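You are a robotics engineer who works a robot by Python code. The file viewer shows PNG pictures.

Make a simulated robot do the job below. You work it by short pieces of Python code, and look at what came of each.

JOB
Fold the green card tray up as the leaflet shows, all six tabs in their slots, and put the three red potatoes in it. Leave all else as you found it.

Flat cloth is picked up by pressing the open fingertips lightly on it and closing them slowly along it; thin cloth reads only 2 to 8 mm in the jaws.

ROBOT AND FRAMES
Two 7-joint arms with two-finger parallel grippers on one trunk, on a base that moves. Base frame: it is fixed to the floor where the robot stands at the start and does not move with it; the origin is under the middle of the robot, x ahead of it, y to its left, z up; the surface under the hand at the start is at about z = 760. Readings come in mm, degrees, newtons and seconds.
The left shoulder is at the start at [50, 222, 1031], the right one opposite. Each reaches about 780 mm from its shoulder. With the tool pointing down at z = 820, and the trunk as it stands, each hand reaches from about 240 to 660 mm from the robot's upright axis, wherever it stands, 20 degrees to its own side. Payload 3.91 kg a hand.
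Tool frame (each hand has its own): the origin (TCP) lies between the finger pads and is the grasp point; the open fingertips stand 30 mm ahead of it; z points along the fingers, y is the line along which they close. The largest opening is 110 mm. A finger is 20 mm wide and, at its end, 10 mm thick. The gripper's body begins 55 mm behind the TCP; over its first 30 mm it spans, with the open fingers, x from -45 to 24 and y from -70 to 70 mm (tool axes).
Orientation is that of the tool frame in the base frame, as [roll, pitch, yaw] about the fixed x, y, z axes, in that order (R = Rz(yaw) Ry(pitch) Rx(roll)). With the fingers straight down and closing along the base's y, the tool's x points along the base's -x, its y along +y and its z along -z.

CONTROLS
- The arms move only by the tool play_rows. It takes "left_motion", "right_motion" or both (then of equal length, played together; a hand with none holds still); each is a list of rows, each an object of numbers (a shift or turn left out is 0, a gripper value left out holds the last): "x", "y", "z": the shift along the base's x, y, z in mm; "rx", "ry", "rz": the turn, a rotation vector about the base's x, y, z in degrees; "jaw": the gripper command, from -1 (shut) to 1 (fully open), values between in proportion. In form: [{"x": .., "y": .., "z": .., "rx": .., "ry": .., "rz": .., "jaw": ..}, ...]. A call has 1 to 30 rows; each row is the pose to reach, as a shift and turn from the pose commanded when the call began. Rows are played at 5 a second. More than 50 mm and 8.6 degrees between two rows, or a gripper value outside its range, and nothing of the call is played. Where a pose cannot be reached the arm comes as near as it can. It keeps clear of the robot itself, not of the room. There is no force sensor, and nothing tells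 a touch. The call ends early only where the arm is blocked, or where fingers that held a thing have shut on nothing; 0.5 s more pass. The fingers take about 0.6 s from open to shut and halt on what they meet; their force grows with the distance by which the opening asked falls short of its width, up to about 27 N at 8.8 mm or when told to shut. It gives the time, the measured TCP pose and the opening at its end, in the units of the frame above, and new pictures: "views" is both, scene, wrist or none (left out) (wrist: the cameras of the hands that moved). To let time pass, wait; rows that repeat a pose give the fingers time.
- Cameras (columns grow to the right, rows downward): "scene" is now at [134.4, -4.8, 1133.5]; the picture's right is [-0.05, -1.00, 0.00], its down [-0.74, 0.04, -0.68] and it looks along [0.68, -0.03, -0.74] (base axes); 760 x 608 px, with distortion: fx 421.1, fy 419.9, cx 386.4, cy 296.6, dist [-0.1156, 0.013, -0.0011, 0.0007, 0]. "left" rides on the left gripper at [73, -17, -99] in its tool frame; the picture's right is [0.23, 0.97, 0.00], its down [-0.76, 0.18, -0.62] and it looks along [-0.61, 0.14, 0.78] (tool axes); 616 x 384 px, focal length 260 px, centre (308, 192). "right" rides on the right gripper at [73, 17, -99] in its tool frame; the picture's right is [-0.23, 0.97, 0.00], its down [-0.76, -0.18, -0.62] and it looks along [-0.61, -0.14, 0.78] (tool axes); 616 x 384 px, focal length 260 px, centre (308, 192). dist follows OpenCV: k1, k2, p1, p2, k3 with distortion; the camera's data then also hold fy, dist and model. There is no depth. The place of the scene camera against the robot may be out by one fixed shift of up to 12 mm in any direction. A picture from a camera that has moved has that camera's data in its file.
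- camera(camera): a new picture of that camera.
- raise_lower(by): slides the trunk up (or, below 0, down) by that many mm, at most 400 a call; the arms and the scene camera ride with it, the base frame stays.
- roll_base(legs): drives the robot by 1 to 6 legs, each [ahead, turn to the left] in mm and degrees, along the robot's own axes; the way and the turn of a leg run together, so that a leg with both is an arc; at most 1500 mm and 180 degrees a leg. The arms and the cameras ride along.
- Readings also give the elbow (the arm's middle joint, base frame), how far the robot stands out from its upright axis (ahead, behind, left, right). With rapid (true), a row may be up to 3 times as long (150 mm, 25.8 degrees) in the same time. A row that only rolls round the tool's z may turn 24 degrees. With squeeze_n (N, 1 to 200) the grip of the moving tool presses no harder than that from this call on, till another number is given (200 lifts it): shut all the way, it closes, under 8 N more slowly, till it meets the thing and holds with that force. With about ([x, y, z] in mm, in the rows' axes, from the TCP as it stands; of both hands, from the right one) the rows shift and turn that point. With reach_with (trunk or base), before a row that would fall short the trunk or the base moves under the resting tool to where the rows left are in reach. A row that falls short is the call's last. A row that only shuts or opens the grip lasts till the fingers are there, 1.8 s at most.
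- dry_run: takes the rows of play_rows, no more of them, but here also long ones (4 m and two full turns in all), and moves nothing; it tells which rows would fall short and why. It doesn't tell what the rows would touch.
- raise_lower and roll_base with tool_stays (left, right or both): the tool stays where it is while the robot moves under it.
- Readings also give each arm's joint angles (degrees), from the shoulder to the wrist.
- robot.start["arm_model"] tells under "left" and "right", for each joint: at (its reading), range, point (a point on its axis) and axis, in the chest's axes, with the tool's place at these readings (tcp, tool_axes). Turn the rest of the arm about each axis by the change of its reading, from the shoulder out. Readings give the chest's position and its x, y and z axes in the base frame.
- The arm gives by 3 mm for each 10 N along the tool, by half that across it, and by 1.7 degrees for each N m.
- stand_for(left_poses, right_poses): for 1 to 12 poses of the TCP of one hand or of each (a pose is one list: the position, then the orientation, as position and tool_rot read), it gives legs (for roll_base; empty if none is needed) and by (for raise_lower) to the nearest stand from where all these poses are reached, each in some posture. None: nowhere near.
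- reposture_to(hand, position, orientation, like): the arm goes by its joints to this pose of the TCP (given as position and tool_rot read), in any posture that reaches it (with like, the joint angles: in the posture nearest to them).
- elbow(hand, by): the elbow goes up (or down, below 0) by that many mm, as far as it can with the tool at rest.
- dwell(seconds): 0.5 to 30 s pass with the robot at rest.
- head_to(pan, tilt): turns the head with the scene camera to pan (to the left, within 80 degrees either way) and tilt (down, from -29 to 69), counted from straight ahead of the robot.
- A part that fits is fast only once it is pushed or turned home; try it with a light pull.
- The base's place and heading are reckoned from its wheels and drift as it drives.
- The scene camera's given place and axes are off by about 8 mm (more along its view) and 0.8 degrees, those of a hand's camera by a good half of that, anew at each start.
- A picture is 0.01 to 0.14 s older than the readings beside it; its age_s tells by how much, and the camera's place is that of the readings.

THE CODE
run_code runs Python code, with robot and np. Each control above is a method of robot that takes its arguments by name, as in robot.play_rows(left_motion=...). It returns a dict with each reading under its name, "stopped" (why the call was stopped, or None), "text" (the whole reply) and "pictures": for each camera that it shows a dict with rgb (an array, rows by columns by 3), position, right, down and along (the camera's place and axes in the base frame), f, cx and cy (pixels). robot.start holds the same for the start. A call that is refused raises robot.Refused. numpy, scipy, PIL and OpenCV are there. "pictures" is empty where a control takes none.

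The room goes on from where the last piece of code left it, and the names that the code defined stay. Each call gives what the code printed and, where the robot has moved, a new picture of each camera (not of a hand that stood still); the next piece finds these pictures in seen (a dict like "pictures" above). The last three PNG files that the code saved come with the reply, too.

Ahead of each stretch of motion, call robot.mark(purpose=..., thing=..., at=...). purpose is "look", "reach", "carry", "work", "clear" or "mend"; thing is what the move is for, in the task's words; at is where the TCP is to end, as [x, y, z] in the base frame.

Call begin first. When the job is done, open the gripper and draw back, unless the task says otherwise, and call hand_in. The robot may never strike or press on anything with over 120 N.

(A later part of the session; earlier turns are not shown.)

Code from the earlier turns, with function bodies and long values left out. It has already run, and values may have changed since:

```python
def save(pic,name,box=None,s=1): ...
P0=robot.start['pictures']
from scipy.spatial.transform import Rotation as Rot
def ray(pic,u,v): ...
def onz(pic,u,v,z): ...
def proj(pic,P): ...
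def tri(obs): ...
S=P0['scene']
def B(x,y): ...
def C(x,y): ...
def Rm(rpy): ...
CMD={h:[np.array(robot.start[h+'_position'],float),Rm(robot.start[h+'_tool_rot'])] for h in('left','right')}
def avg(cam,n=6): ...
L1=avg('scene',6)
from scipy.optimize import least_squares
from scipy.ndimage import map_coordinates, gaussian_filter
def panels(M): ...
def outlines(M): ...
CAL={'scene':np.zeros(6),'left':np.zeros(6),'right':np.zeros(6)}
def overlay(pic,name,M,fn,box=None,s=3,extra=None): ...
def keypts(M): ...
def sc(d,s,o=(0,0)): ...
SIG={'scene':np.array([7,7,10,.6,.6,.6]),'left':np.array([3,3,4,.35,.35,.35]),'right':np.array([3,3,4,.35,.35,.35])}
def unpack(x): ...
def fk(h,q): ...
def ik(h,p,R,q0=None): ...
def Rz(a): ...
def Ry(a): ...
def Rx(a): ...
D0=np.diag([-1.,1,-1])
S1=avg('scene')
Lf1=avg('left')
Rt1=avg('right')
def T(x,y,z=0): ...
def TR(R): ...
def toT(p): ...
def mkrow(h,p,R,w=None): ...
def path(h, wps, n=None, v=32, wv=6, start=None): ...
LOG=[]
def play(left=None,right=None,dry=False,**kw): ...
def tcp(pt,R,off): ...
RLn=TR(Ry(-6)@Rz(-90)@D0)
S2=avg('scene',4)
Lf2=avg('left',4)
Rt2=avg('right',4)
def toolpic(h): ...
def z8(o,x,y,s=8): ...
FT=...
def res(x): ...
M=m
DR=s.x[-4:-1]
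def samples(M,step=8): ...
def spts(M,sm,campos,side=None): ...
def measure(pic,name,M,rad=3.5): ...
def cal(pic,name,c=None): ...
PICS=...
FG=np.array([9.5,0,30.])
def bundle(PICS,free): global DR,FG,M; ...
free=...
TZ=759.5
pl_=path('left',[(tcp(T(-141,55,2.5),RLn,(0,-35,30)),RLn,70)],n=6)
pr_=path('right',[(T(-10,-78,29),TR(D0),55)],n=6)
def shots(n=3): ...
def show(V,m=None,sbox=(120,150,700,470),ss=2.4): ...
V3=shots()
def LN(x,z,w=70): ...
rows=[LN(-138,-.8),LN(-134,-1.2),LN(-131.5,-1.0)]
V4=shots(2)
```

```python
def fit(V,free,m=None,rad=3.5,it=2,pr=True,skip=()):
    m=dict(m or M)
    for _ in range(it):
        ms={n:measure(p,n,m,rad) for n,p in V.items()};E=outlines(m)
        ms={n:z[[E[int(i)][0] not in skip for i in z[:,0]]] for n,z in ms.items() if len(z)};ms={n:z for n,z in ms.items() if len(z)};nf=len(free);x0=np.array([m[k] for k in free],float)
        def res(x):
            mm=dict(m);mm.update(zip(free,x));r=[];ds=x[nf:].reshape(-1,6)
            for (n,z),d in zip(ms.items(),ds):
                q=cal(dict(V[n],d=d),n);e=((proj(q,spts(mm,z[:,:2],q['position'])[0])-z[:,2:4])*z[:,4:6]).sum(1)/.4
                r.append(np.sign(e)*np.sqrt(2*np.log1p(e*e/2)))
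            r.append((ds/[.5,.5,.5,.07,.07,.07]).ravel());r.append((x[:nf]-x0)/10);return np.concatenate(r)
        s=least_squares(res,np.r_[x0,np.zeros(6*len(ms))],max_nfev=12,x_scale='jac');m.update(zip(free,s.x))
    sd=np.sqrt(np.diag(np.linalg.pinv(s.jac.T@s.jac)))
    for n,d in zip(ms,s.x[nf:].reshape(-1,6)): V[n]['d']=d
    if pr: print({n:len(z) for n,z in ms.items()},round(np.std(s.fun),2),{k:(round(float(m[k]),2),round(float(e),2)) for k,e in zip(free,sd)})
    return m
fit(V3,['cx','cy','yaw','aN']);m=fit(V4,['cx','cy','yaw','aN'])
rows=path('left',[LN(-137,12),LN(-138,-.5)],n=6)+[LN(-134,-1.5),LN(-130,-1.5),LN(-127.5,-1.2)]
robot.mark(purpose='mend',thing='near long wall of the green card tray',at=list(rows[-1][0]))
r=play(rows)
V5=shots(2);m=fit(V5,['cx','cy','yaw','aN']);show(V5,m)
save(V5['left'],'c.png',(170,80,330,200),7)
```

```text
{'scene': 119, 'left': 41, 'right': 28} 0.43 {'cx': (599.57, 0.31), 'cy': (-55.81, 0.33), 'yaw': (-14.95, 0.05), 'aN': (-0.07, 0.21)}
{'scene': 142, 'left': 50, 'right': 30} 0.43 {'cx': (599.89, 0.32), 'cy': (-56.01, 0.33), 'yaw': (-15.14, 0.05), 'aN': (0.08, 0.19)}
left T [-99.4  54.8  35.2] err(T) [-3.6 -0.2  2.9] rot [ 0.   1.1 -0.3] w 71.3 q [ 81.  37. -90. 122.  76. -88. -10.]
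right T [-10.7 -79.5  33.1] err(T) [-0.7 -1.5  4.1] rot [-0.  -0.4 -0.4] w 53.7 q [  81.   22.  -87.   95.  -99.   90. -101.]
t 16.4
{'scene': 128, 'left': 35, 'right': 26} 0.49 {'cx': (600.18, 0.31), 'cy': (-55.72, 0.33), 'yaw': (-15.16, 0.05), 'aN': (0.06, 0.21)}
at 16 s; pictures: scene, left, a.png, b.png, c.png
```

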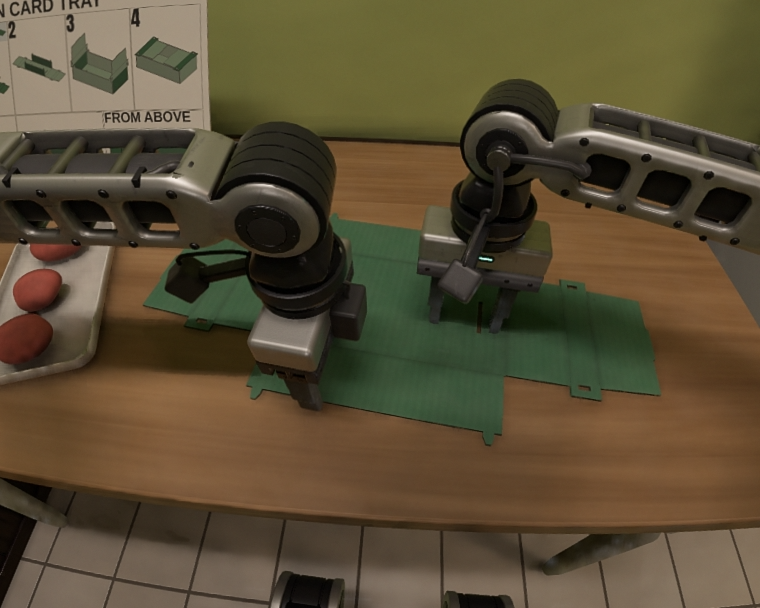

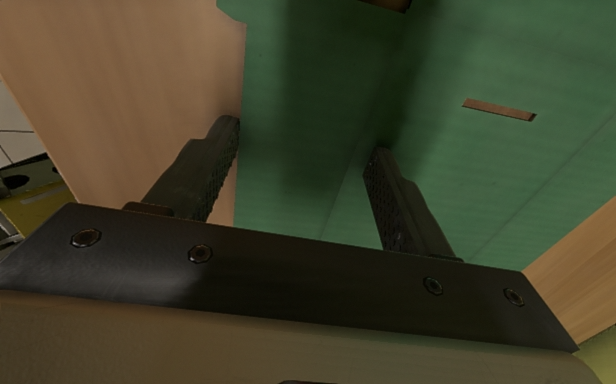

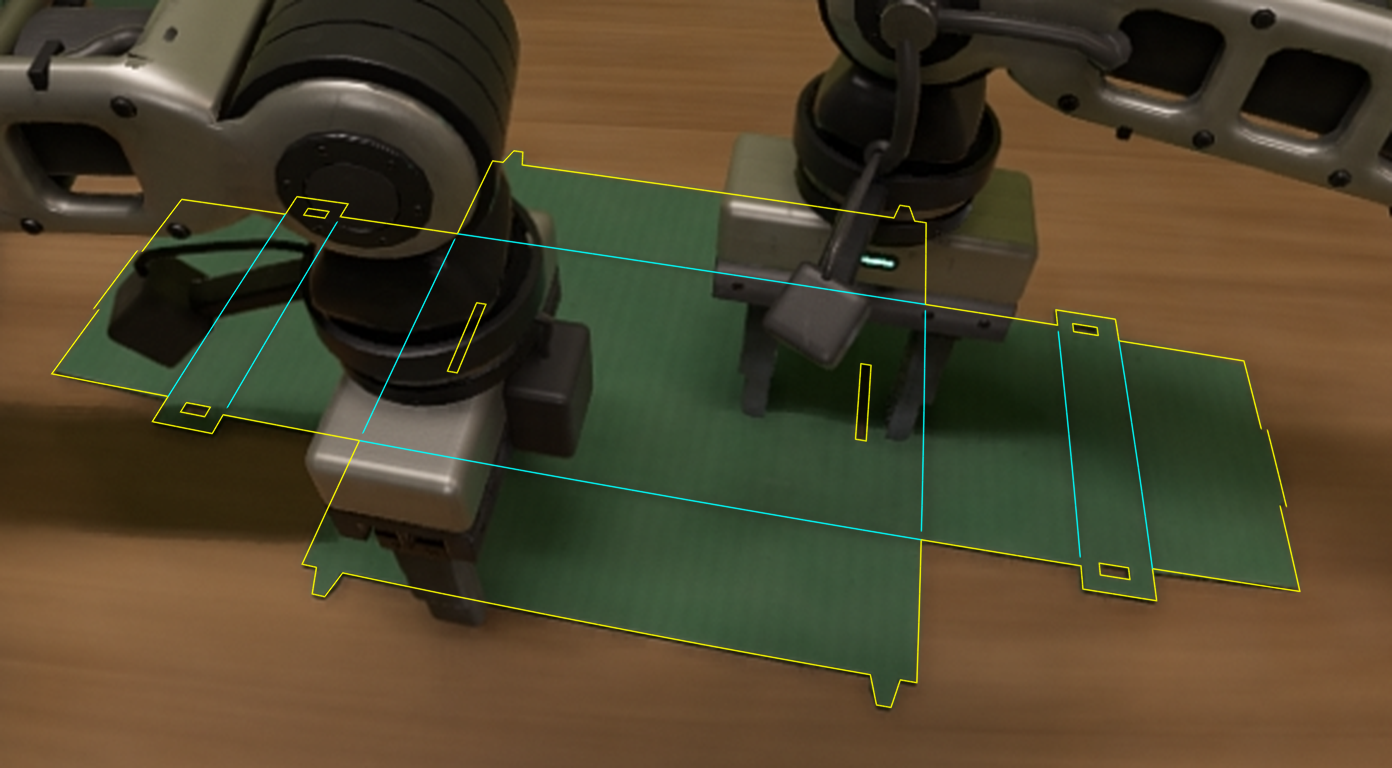

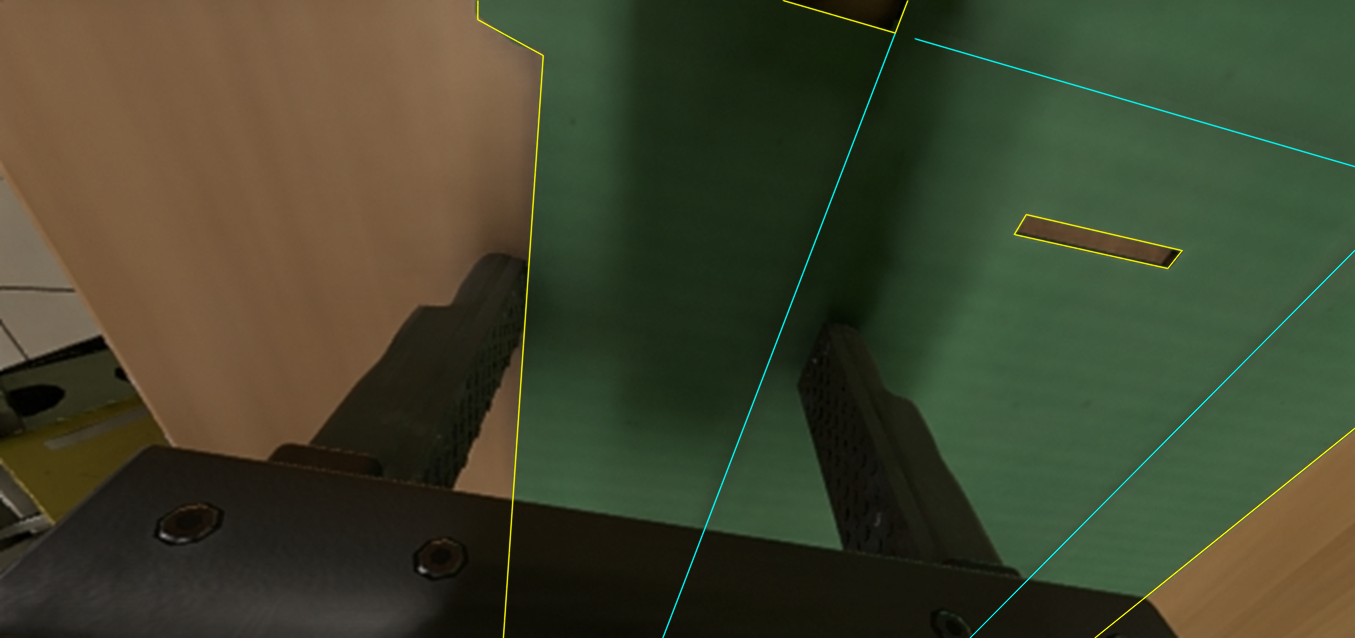

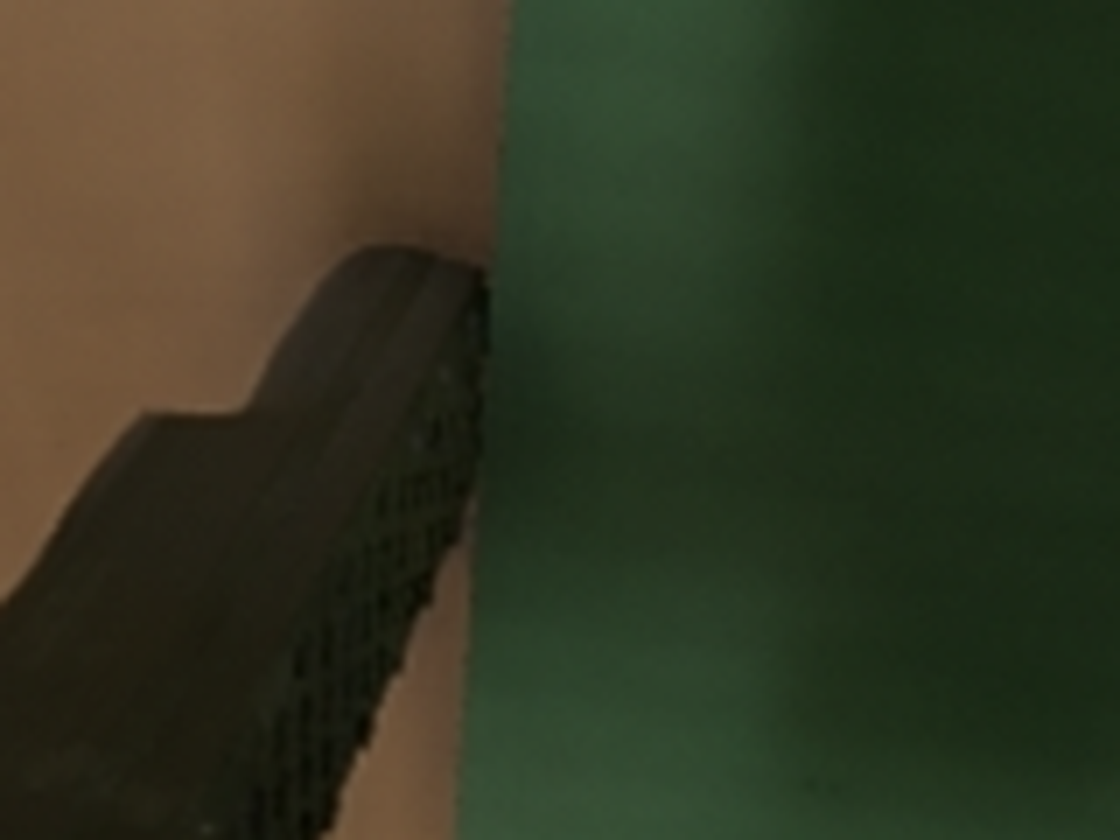

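```python
rows=[]
for th in(1.5,4,8,13):
    a=np.radians(th);rows.append(LN(-70-64*np.cos(a)+6.3,64*np.sin(a)-1))
robot.mark(purpose='work',thing='near long wall of the green card tray',at=list(rows[-1][0]))
r=play(rows)
V6=shots(2);m=fit(V6,['cx','cy','yaw'],m,skip='N');show(V6,dict(m,aN=12))
save(V6['left'],'c.png',(170,80,330,200),7)
```

```text
left T [-94.7  53.4  45.8] err(T) [-0.3 -1.5 -1.1] rot [-0.1  0.   0. ] w 70.0 q [ 83.  37. -89. 122.  77. -89. -10.]
right T [ -9.4 -79.2  33.5] err(T) [ 0.6 -1.2  4.5] rot [-0.  -0.4 -0.5] w 53.7 q [  81.   22.  -87.   95.  -99.   90. -101.]
t 17.7
{'scene': 94, 'left': 26, 'right': 24} 0.65 {'cx': (601.86, 0.33), 'cy': (-56.76, 0.34), 'yaw': (-15.98, 0.06)}
at 18 s; pictures: scene, left, a.png, b.png, c.png
```

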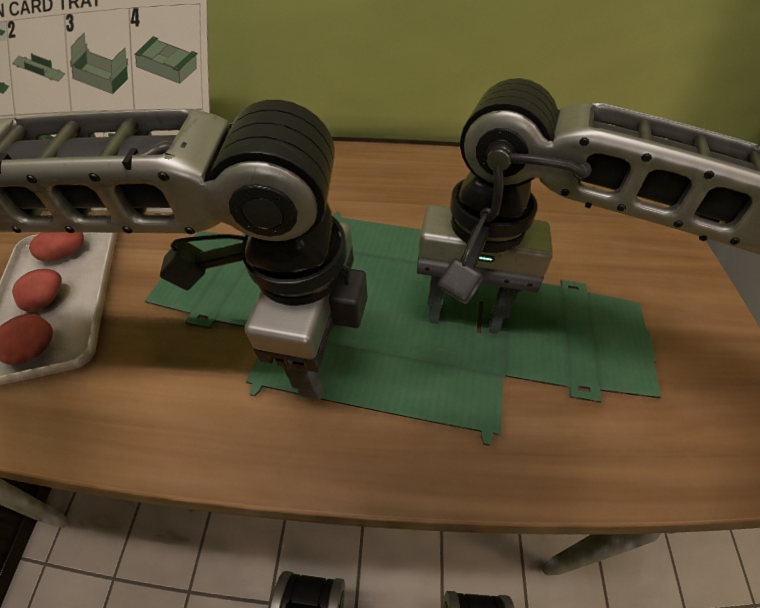

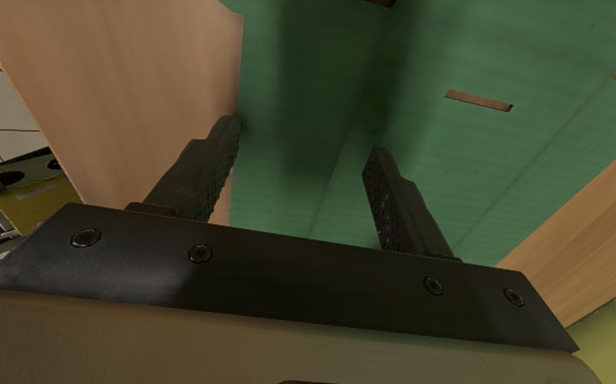

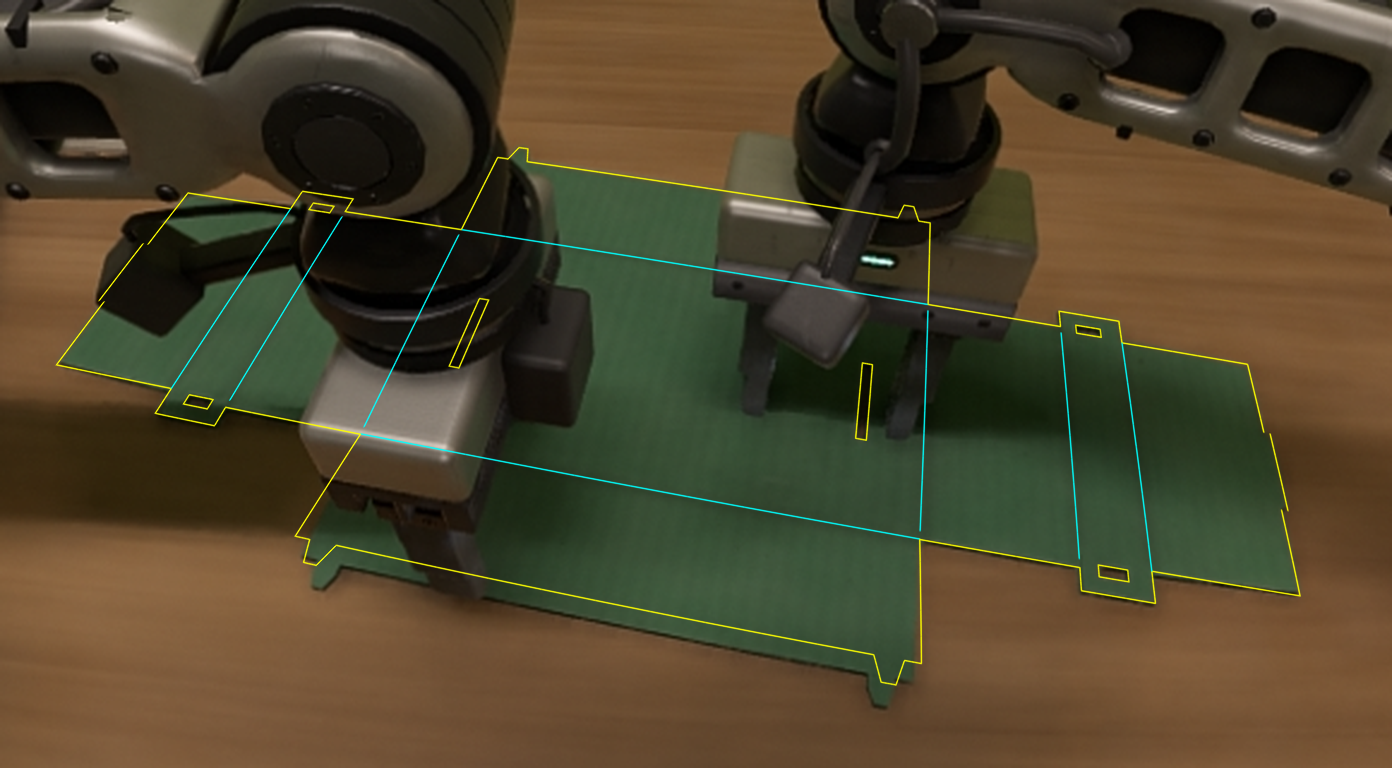

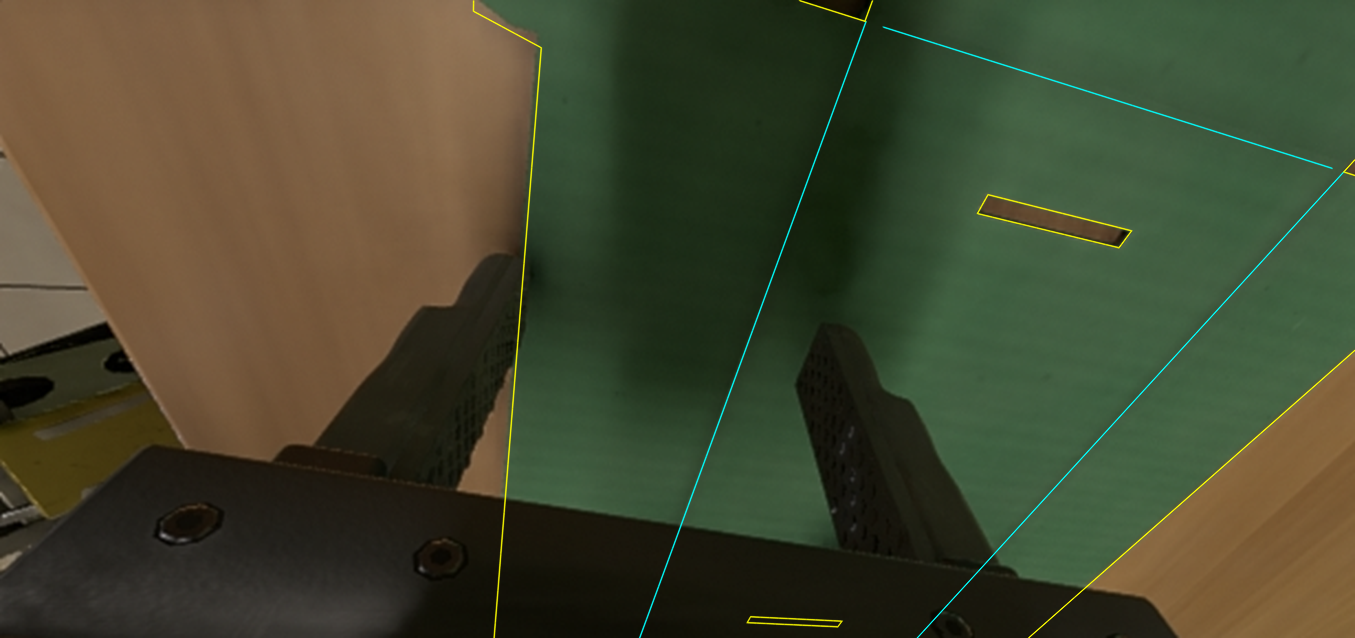

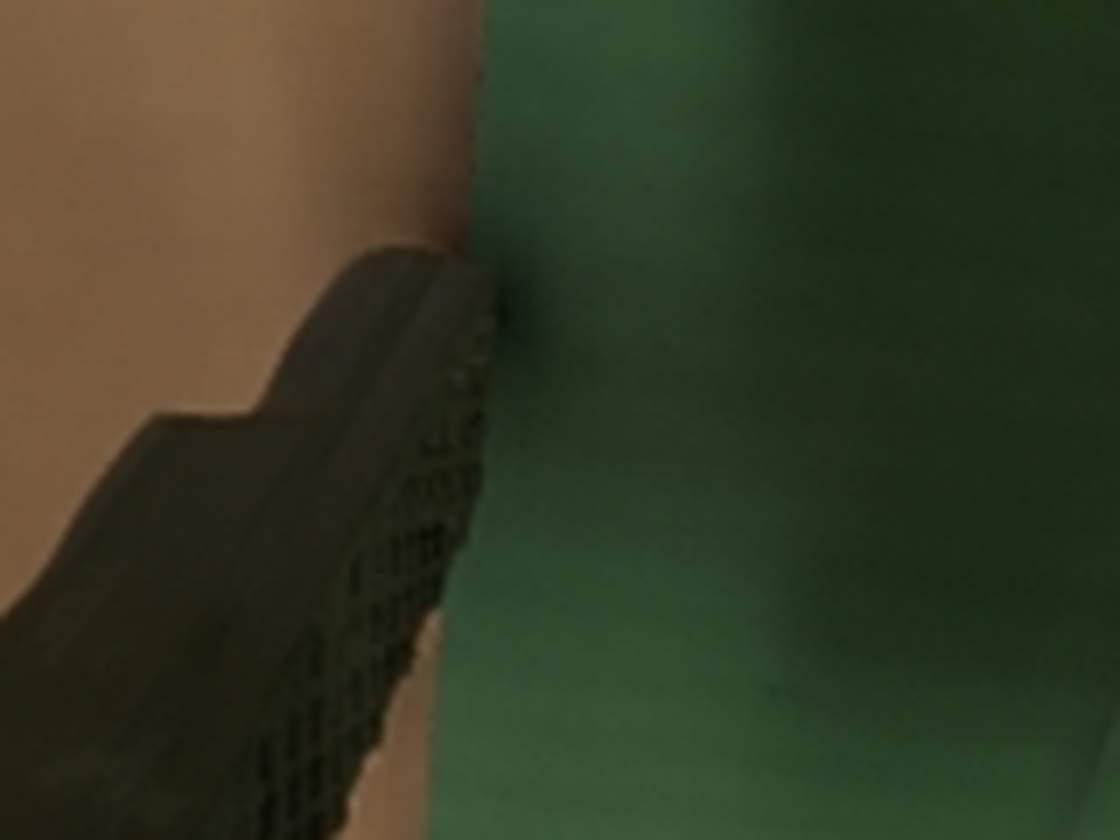

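```python
m=fit(V6,['cx','cy','yaw','aN'],dict(m,aN=1));show(V6,m)
save(V6['scene'],'c.png',(230,330,530,460),5)
print(LOG[-1][1]['text']);print(LOG[-2][1]['text'])
```

```text
{'scene': 130, 'left': 40, 'right': 26} 0.59 {'cx': (601.83, 0.31), 'cy': (-56.77, 0.33), 'yaw': (-15.97, 0.05), 'aN': (0.45, 0.2)}
time: 17.7
left_position: [521.5, 20.4, 805.3]
left_tool_rot: [174.0, 0.1, 75.0]
left_width: 70.0
left_joint angles: [82.6, 36.9, -89.3, 122.5, 77.1, -88.9, -9.5]
left_elbow: [508.2, 313.0, 995.9]
right_position: [569.6, -129.8, 793.0]
right_tool_rot: [-180.0, 0.4, 164.5]
right_width: 53.7
right_joint angles: [80.6, 21.6, -87.0, 95.2, -98.9, 90.3, -101.2]
right_elbow: [423.3, -378.5, 983.4]
left joints allow a turn about the tool's z of: [160.0, -190.0]
trunk travel left (down, up): [-271.0, 212.0]
robot x, y, heading: [149.5, -13.2, -10.1]
stands out: [478.0, 293.0, 442.0, 370.0]
chest position: [150.9, -12.2, 1029.3]
chest axes: [[0.985, -0.1723, 0.0007], [0.1723, 0.985, 0.0], [-0.0007, 0.0001, 1.0]]
head pan, tilt: [5.9, 48.0]
time: 16.4
left_position: [517.3, 22.9, 794.7]
left_tool_rot: [175.1, 0.0, 74.7]
left_width: 71.3
left_joint angles: [81.3, 36.8, -90.5, 122.3, 76.3, -88.0, -9.5]
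left_elbow: [512.0, 313.0, 991.6]
right_position: [568.3, -129.7, 792.6]
right_tool_rot: [-180.0, 0.4, 164.6]
right_width: 53.7
right_joint angles: [80.6, 21.6, -87.0, 95.2, -98.9, 90.3, -101.3]
right_elbow: [423.3, -378.5, 983.4]
left joints allow a turn about the tool's z of: [160.0, -190.0]
trunk travel left (down, up): [-271.0, 212.0]
robot x, y, heading: [149.5, -13.2, -10.1]
stands out: [478.0, 293.0, 442.0, 370.0]
chest position: [150.2, -12.2, 1029.3]
chest axes: [[0.9851, -0.1723, 0.0015], [0.1723, 0.9851, 0.0001], [-0.0015, 0.0002, 1.0]]
head pan, tilt: [5.9, 48.0]
at 18 s; pictures: a.png, b.png, c.png
```

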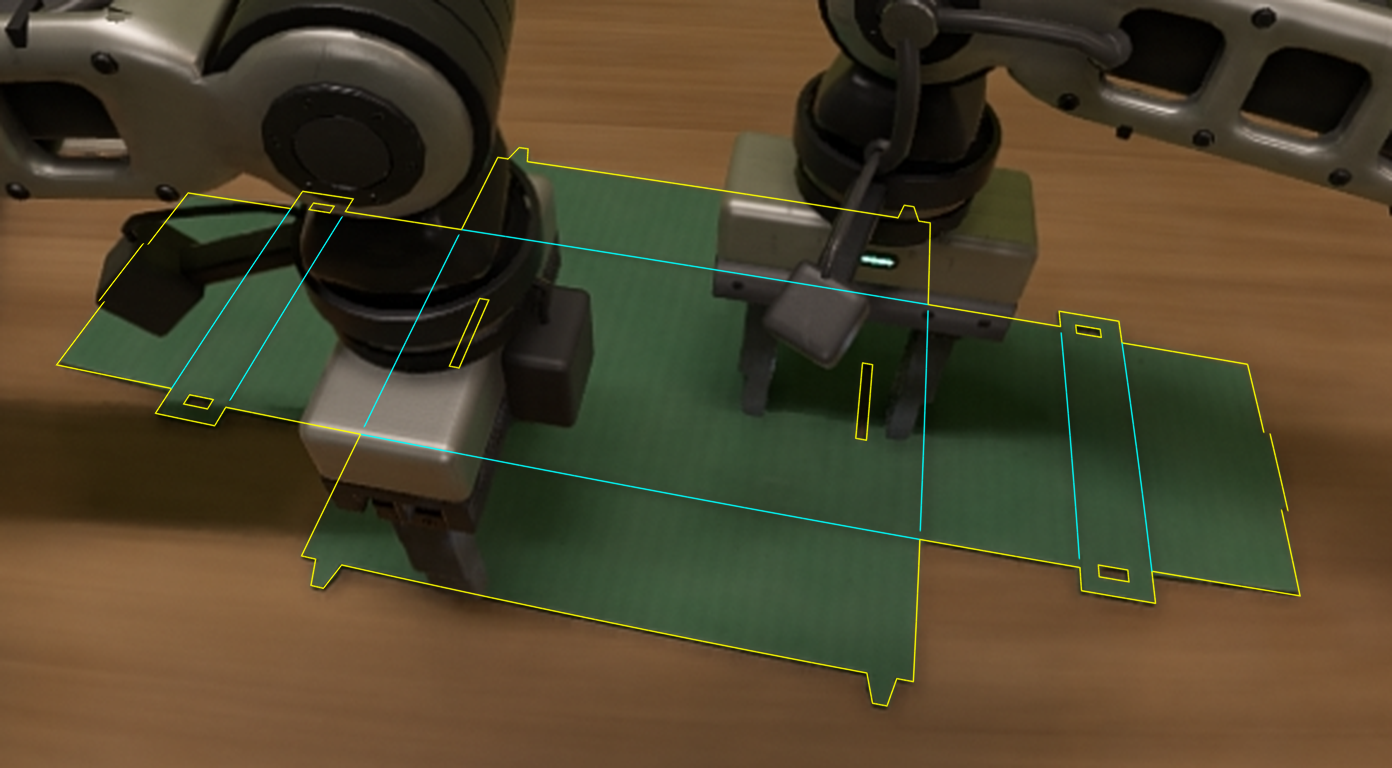

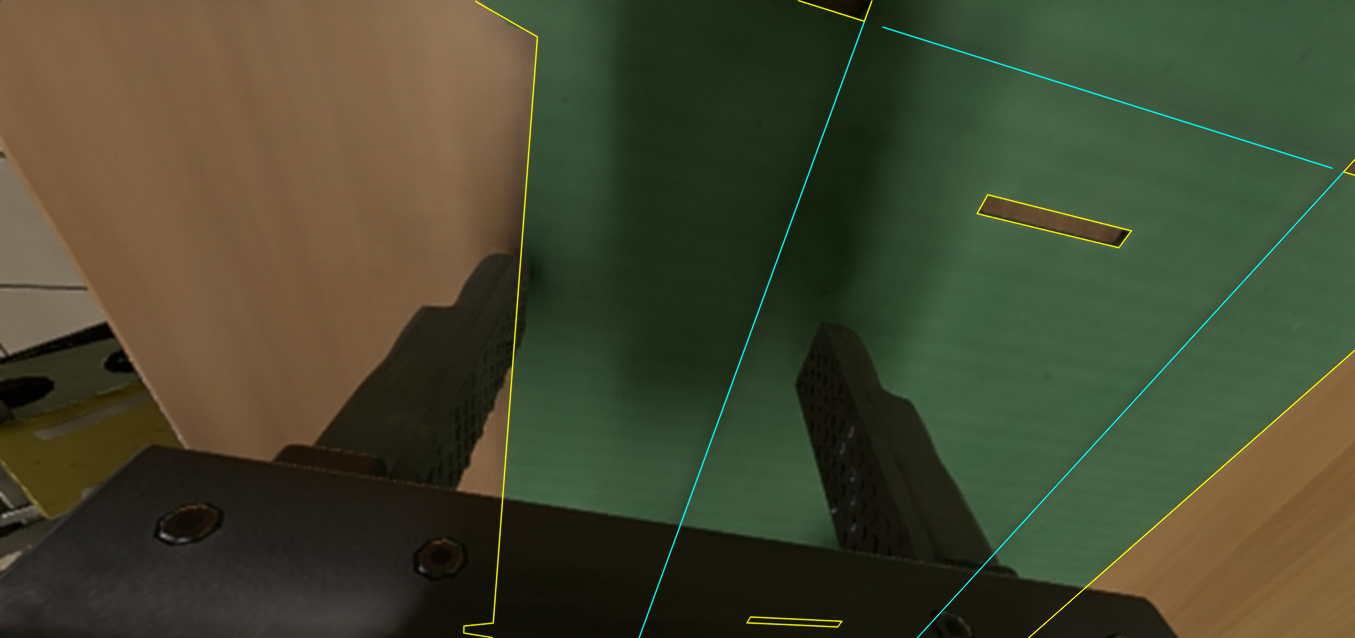

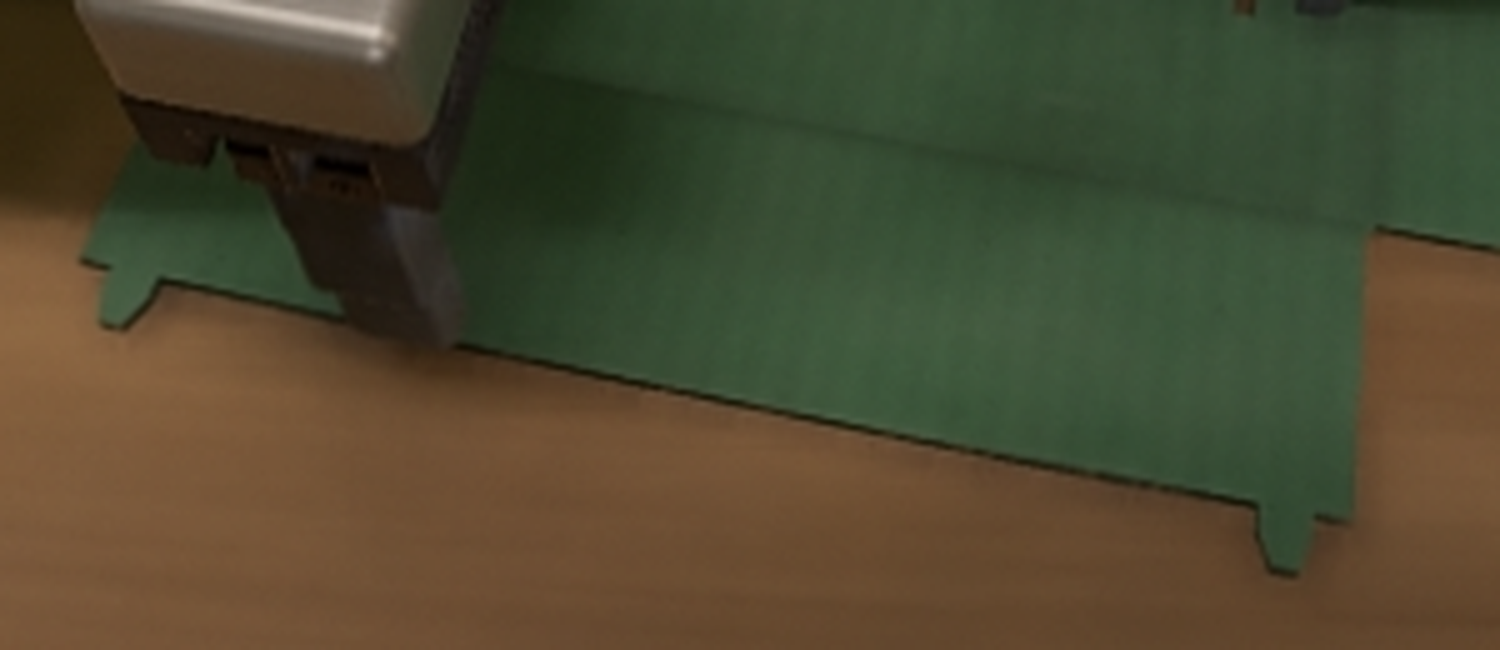

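```python
def toolpose(pic,h):
    q=cal(pic,h);t=cal(toolpic(h),h);R=np.c_[q['right'],q['down'],q['along']]@np.c_[t['right'],t['down'],t['along']].T
    return q['position']-R@t['position'],R
def campose(pic,h,m,sig=3):
    z=measure(pic,h,m)
    def res(d):
        q=cal(dict(pic,d=d),h);e=((proj(q,spts(m,z[:,:2],q['position'])[0])-z[:,2:4])*z[:,4:6]).sum(1)/.4
        return np.r_[np.sign(e)*np.sqrt(2*np.log1p(e*e/2)),d/[sig,sig,sig,.07,.07,.07]]
    return dict(pic,d=least_squares(res,np.zeros(6)).x)
for V,mm in((V3,M),(V5,fit(V5,['cx','cy','yaw'],pr=False)),(V6,m)):
    for h,w in(('left',70),('right',54)):
        p0,R0=toolpose(dict(V[h],d=np.zeros(6)),h);p,R=toolpose(campose(V[h],h,mm),h);print(h,p0,p,'tip z',(p+R@[0,-w/2,30])[2].round(2))
save(V6['right'],'a.png',(0,50,80,110),14)
save(Rt2,'b.png',(570,50,616,120),14)
mm=dict(m,cz=m['cz']-2);overlay(V6['right'],'right',mm,'c.png',(0,50,80,110),14)
```

```text
left [507.5  24.6 794.9] [507.2  25.  794.7] tip z 761.35
right [ 569.6 -128.4  792.7] [ 568.8 -128.6  792.4] tip z 762.39
left [517.1  23.  794.4] [517.1  23.1 793. ] tip z 760.14
right [ 570.  -128.4  792.6] [ 569.5 -128.5  792.4] tip z 762.38
left [521.2  21.5 805.3] [521.9  21.9 805.4] tip z 771.89
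right [ 570.8 -128.4  793. ] [ 570.  -128.8  792.3] tip z 762.31
at 18 s; pictures: a.png, b.png, c.png
```

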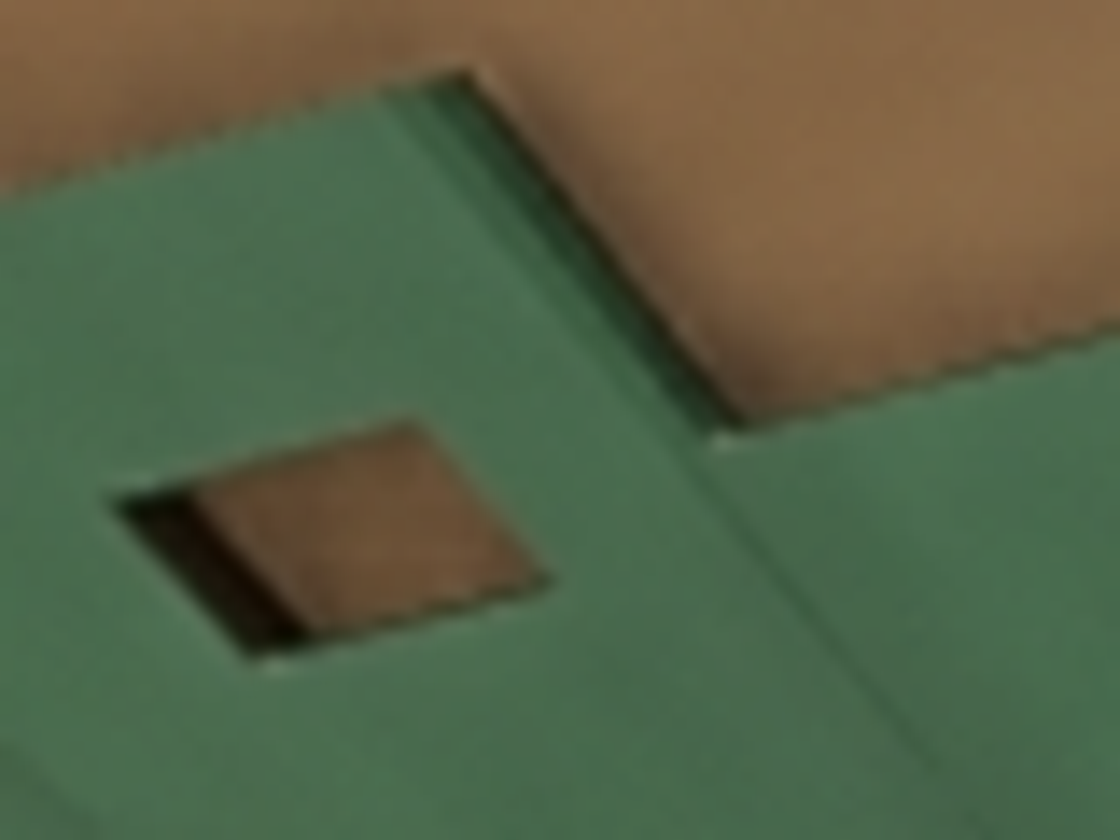

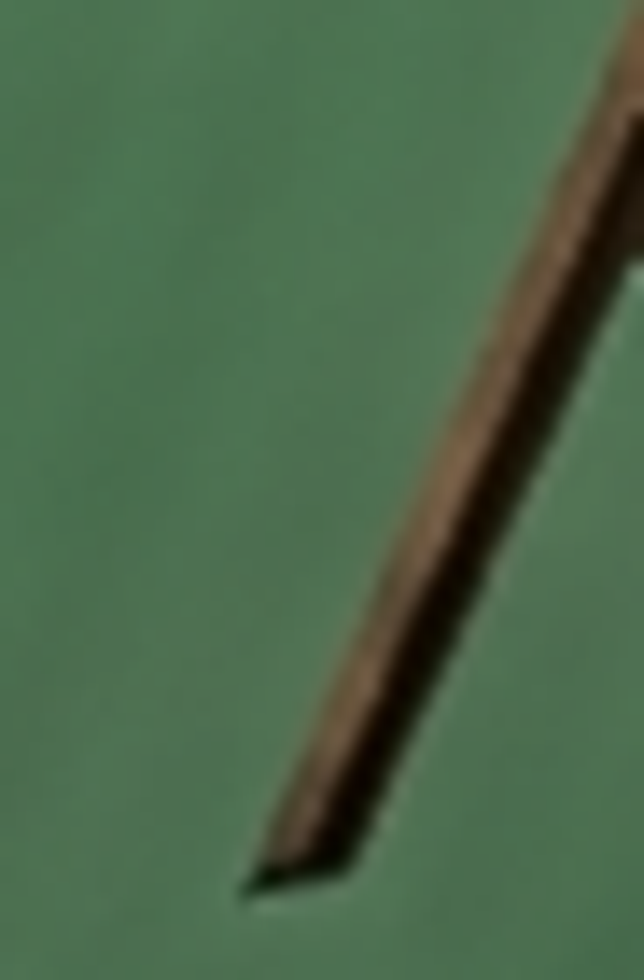

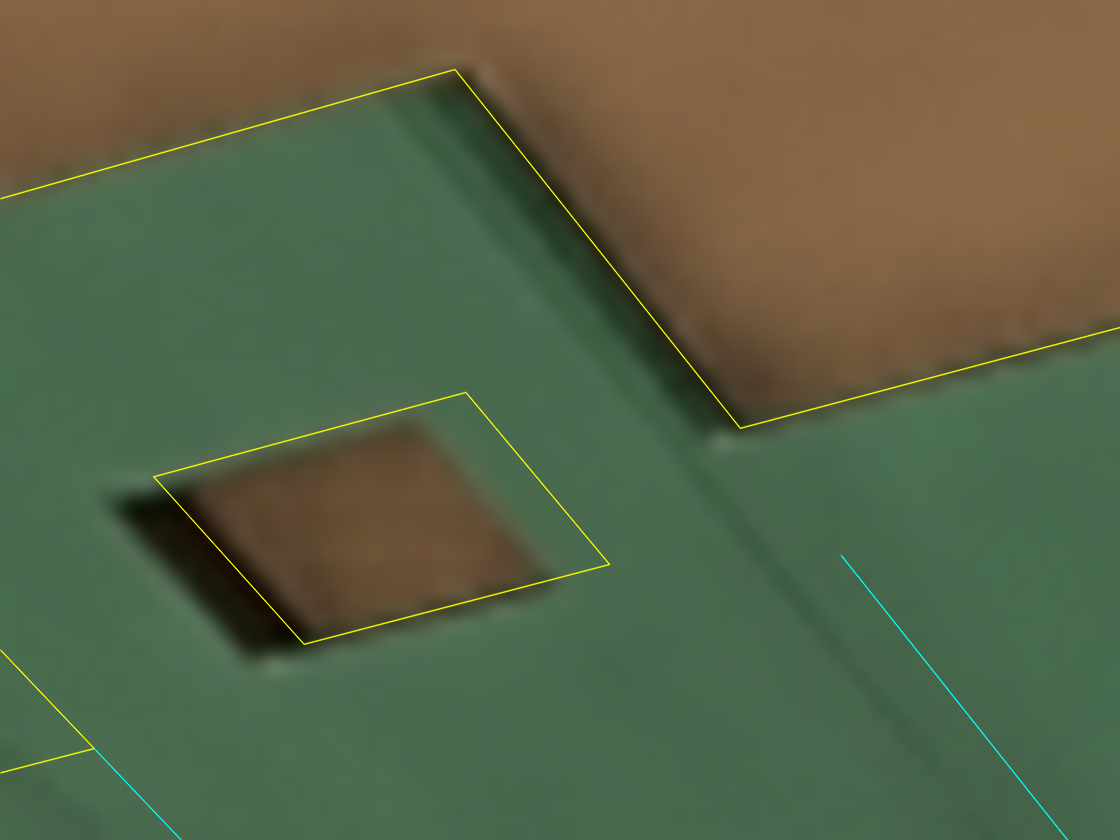

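```python
M.update(cx=m['cx'],cy=m['cy'],yaw=m['yaw']);M['cz']-=.25;M['t']=3
RLn=TR(Ry(-2.6)@Rz(-90)@D0)
def LN(x,z,w=100): return (tcp(T(x,80,z),RLn,(0,-w/2,30)),RLn,w)
pl_=path('left',[LN(-139,9),LN(-137,.3)],n=7)
pr_=path('right',[(CMD['right'][0]+[0,0,10],CMD['right'][1],55),(T(-10,-58,41),TR(D0),104),(T(-10,-55,37),TR(D0),104),(T(-10,-55,24),TR(D0),104)],n=7)
pr_=[(CMD['right'][0]+[0,0,8],CMD['right'][1],55),(T(-10,-70,42),TR(D0),90),(T(-10,-60,42),TR(D0),104),(T(-10,-55,39),TR(D0),104),(T(-10,-55,34),TR(D0),104),(T(-10,-55,28),TR(D0),104),(T(-10,-55,24),TR(D0),104)]
robot.mark(purpose='mend',thing='near long wall of the green card tray',at=list(pl_[-1][0]))
r=play(pl_,pr_)
V7=shots(2);m=fit(V7,['cx','cy','yaw','aN']);show(V7,m)
def tipT(V,h,m,off):
    p,R=toolpose(campose(V[h],h,m),h);return (p+R@np.array(off)-[m['cx'],m['cy'],TZ])@Rz(m['yaw'])
print(tipT(V7,'left',m,(0,-50,30)),tipT(V7,'right',m,(0,0,30)))
```

```text
left T [-88.4  78.9  33.1] err(T) [ 0.1 -1.1  0.6] rot [-0.2 -0.2  0.3] w 101.2 q [ 81.  41. -90. 119.  79. -88. -18.]
right T [-10.5 -56.9  33.7] err(T) [-0.5 -1.9  9.7] rot [-0.  -0.2 -0. ] w 104.2 q [  81.   17.  -87.   91.  -99.   90. -100.]
t 19.8
{'scene': 125, 'left': 48, 'right': 24} 0.53 {'cx': (601.88, 0.32), 'cy': (-57.18, 0.32), 'yaw': (-15.99, 0.05), 'aN': (0.35, 0.19)}
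[-137.4   79.5    0.4] [-10.7 -54.9   2.4]
at 20 s; pictures: scene, right, left, a.png, b.png, c.png
```

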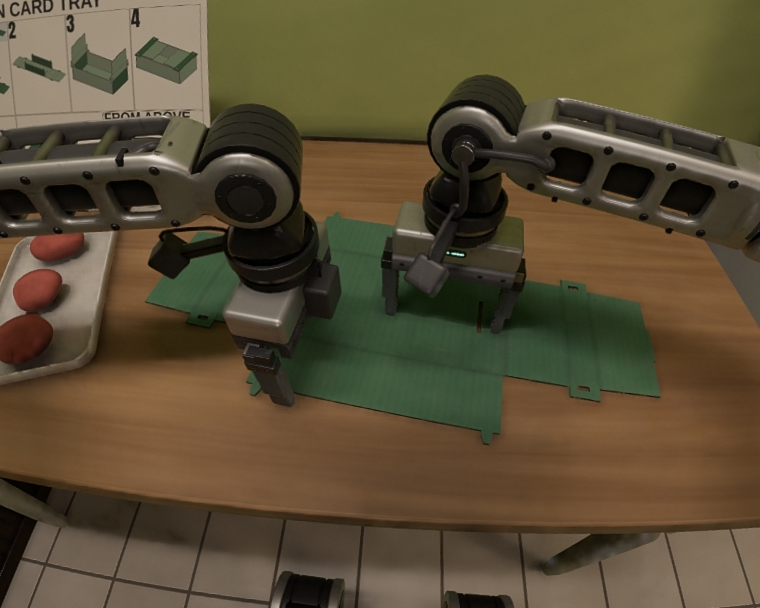

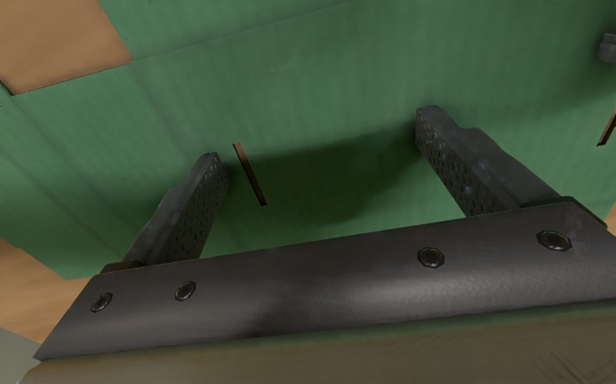

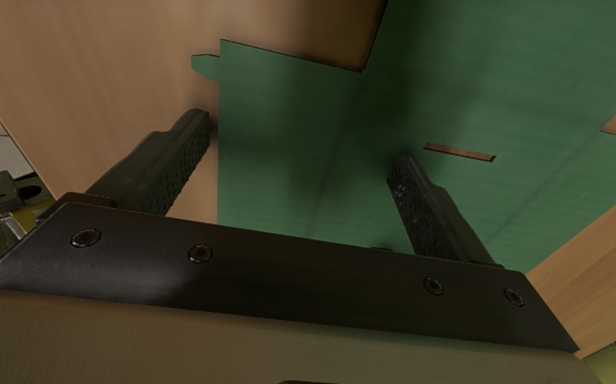

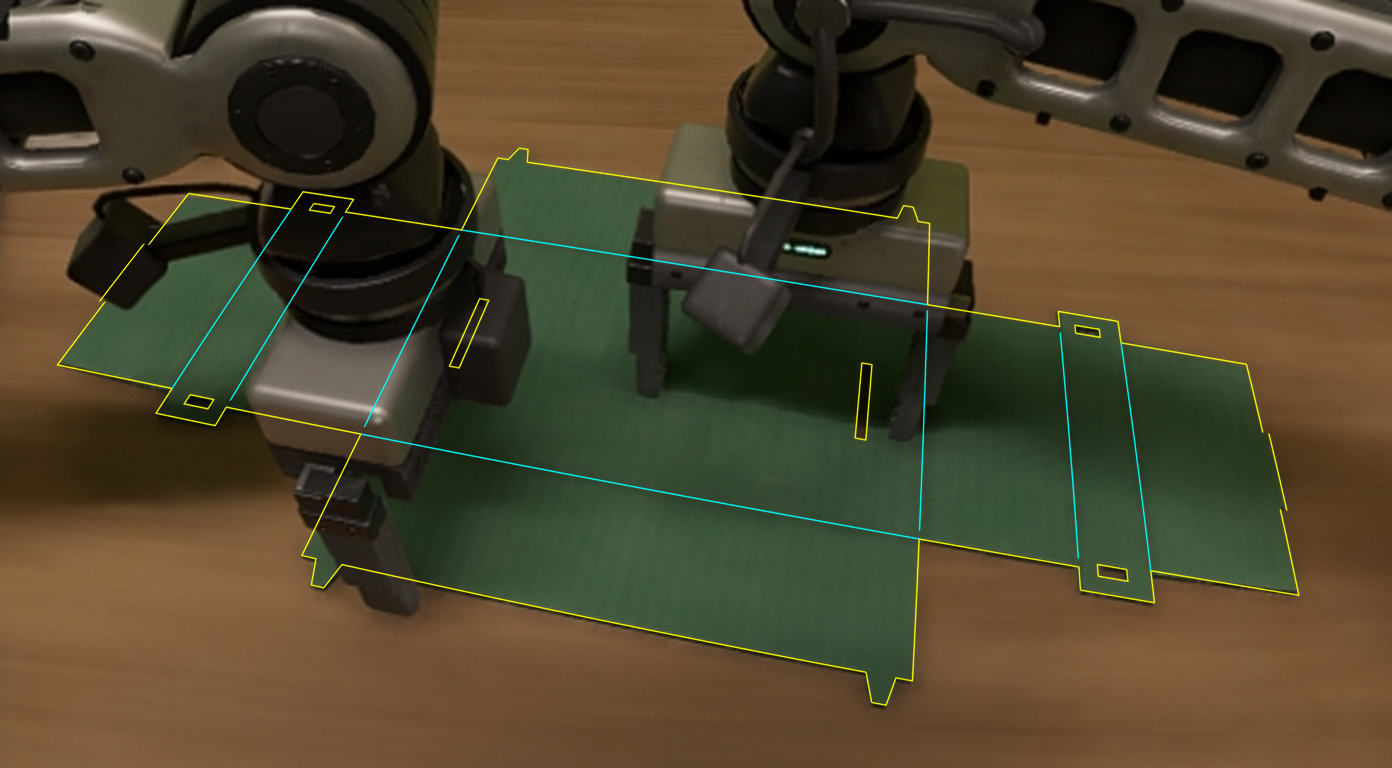

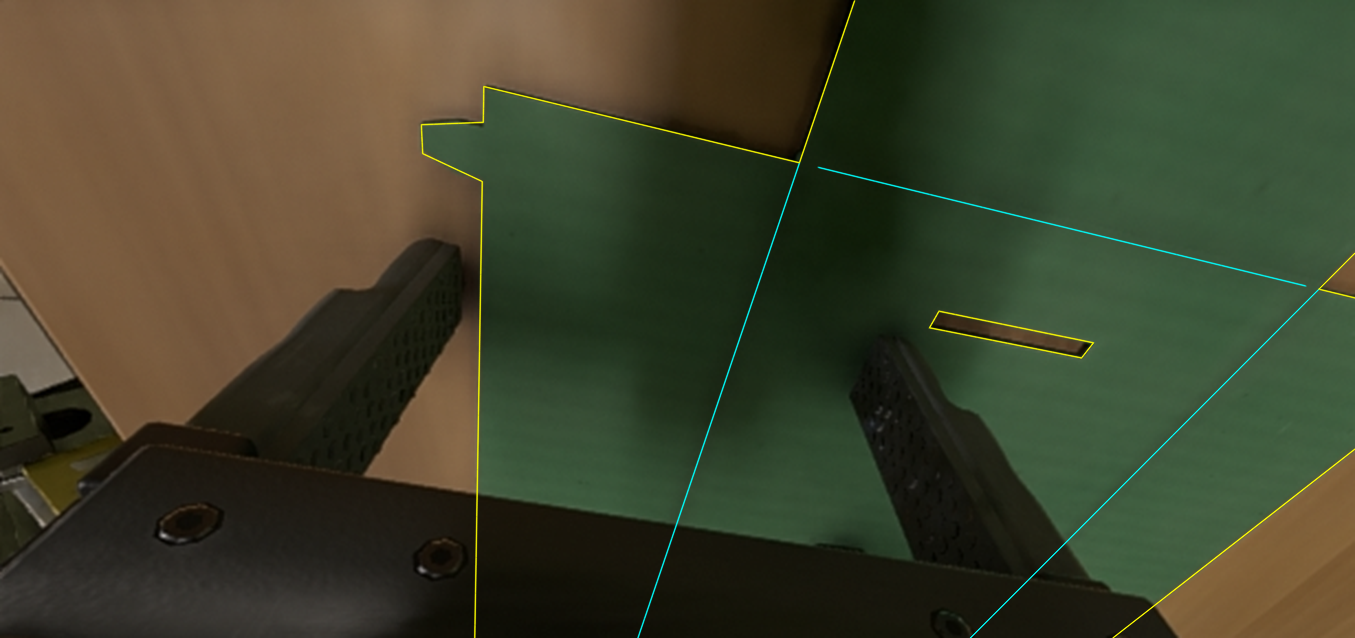

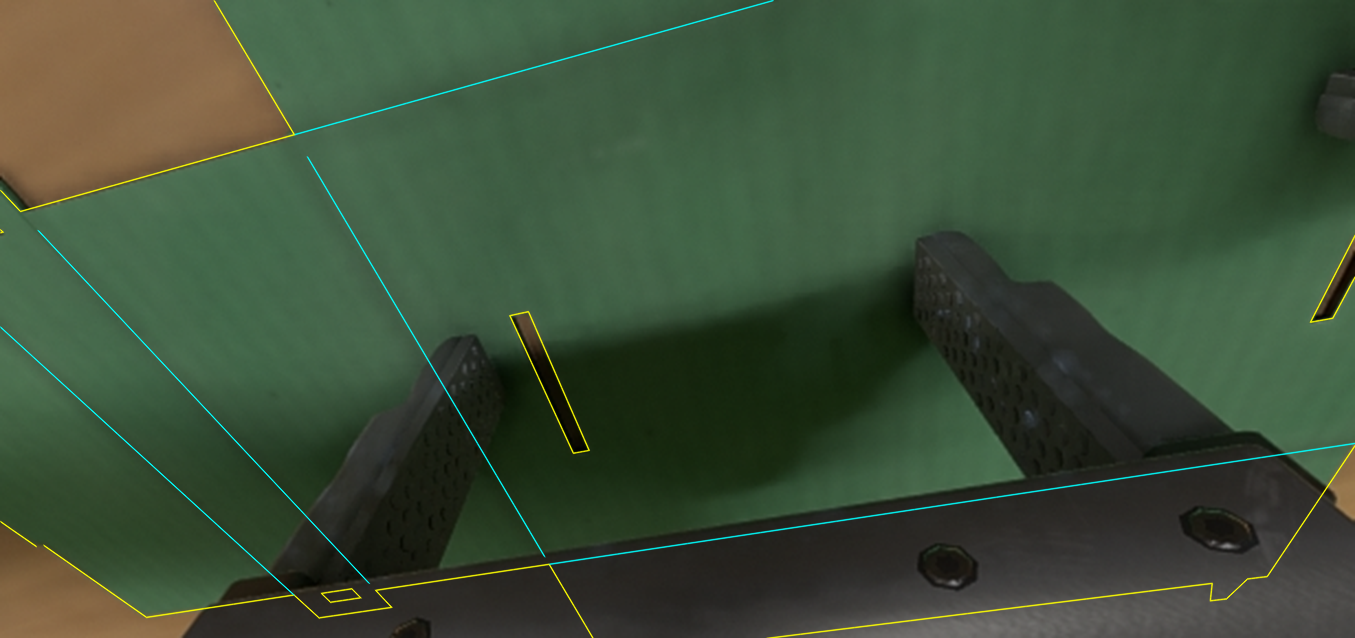

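```python
rows=[LN(-133,-.3),LN(-129.3,-.4)]
for th,dl in((2,5.5),(8,6.5),(18,7),(30,7),(42,7)):
    a=np.radians(th);rows.append(LN(-69-64*np.cos(a)+dl,64*np.sin(a)-.8))
robot.mark(purpose='work',thing='near long wall of the green card tray',at=list(rows[-1][0]))
r=play(rows)
V8=shots(2);m=fit(V8,['cx','cy','yaw'],m,skip='N');show(V8,dict(m,aN=42));print(tipT(V8,'left',m,(0,-50.6,30)))
```

```text
left T [-60.7  80.1  73.8] err(T) [ 0.3  0.1 -0.5] rot [-0.1 -0.2  0.2] w 98.8 q [ 85.  39. -86. 113.  84. -92. -22.]
right T [ -9.  -54.5  32.1] err(T) [1.  0.5 8.1] rot [ 0.2 -0.5 -0.7] w 104.1 q [ 81.  17. -87.  91. -99.  90. -99.]
t 22.3
{'scene': 107, 'left': 40, 'right': 20} 0.54 {'cx': (604.53, 0.33), 'cy': (-57.83, 0.34), 'yaw': (-16.9, 0.05)}
[-114.9   79.    41.1]
at 22 s; pictures: scene, left, a.png, b.png, c.png
```

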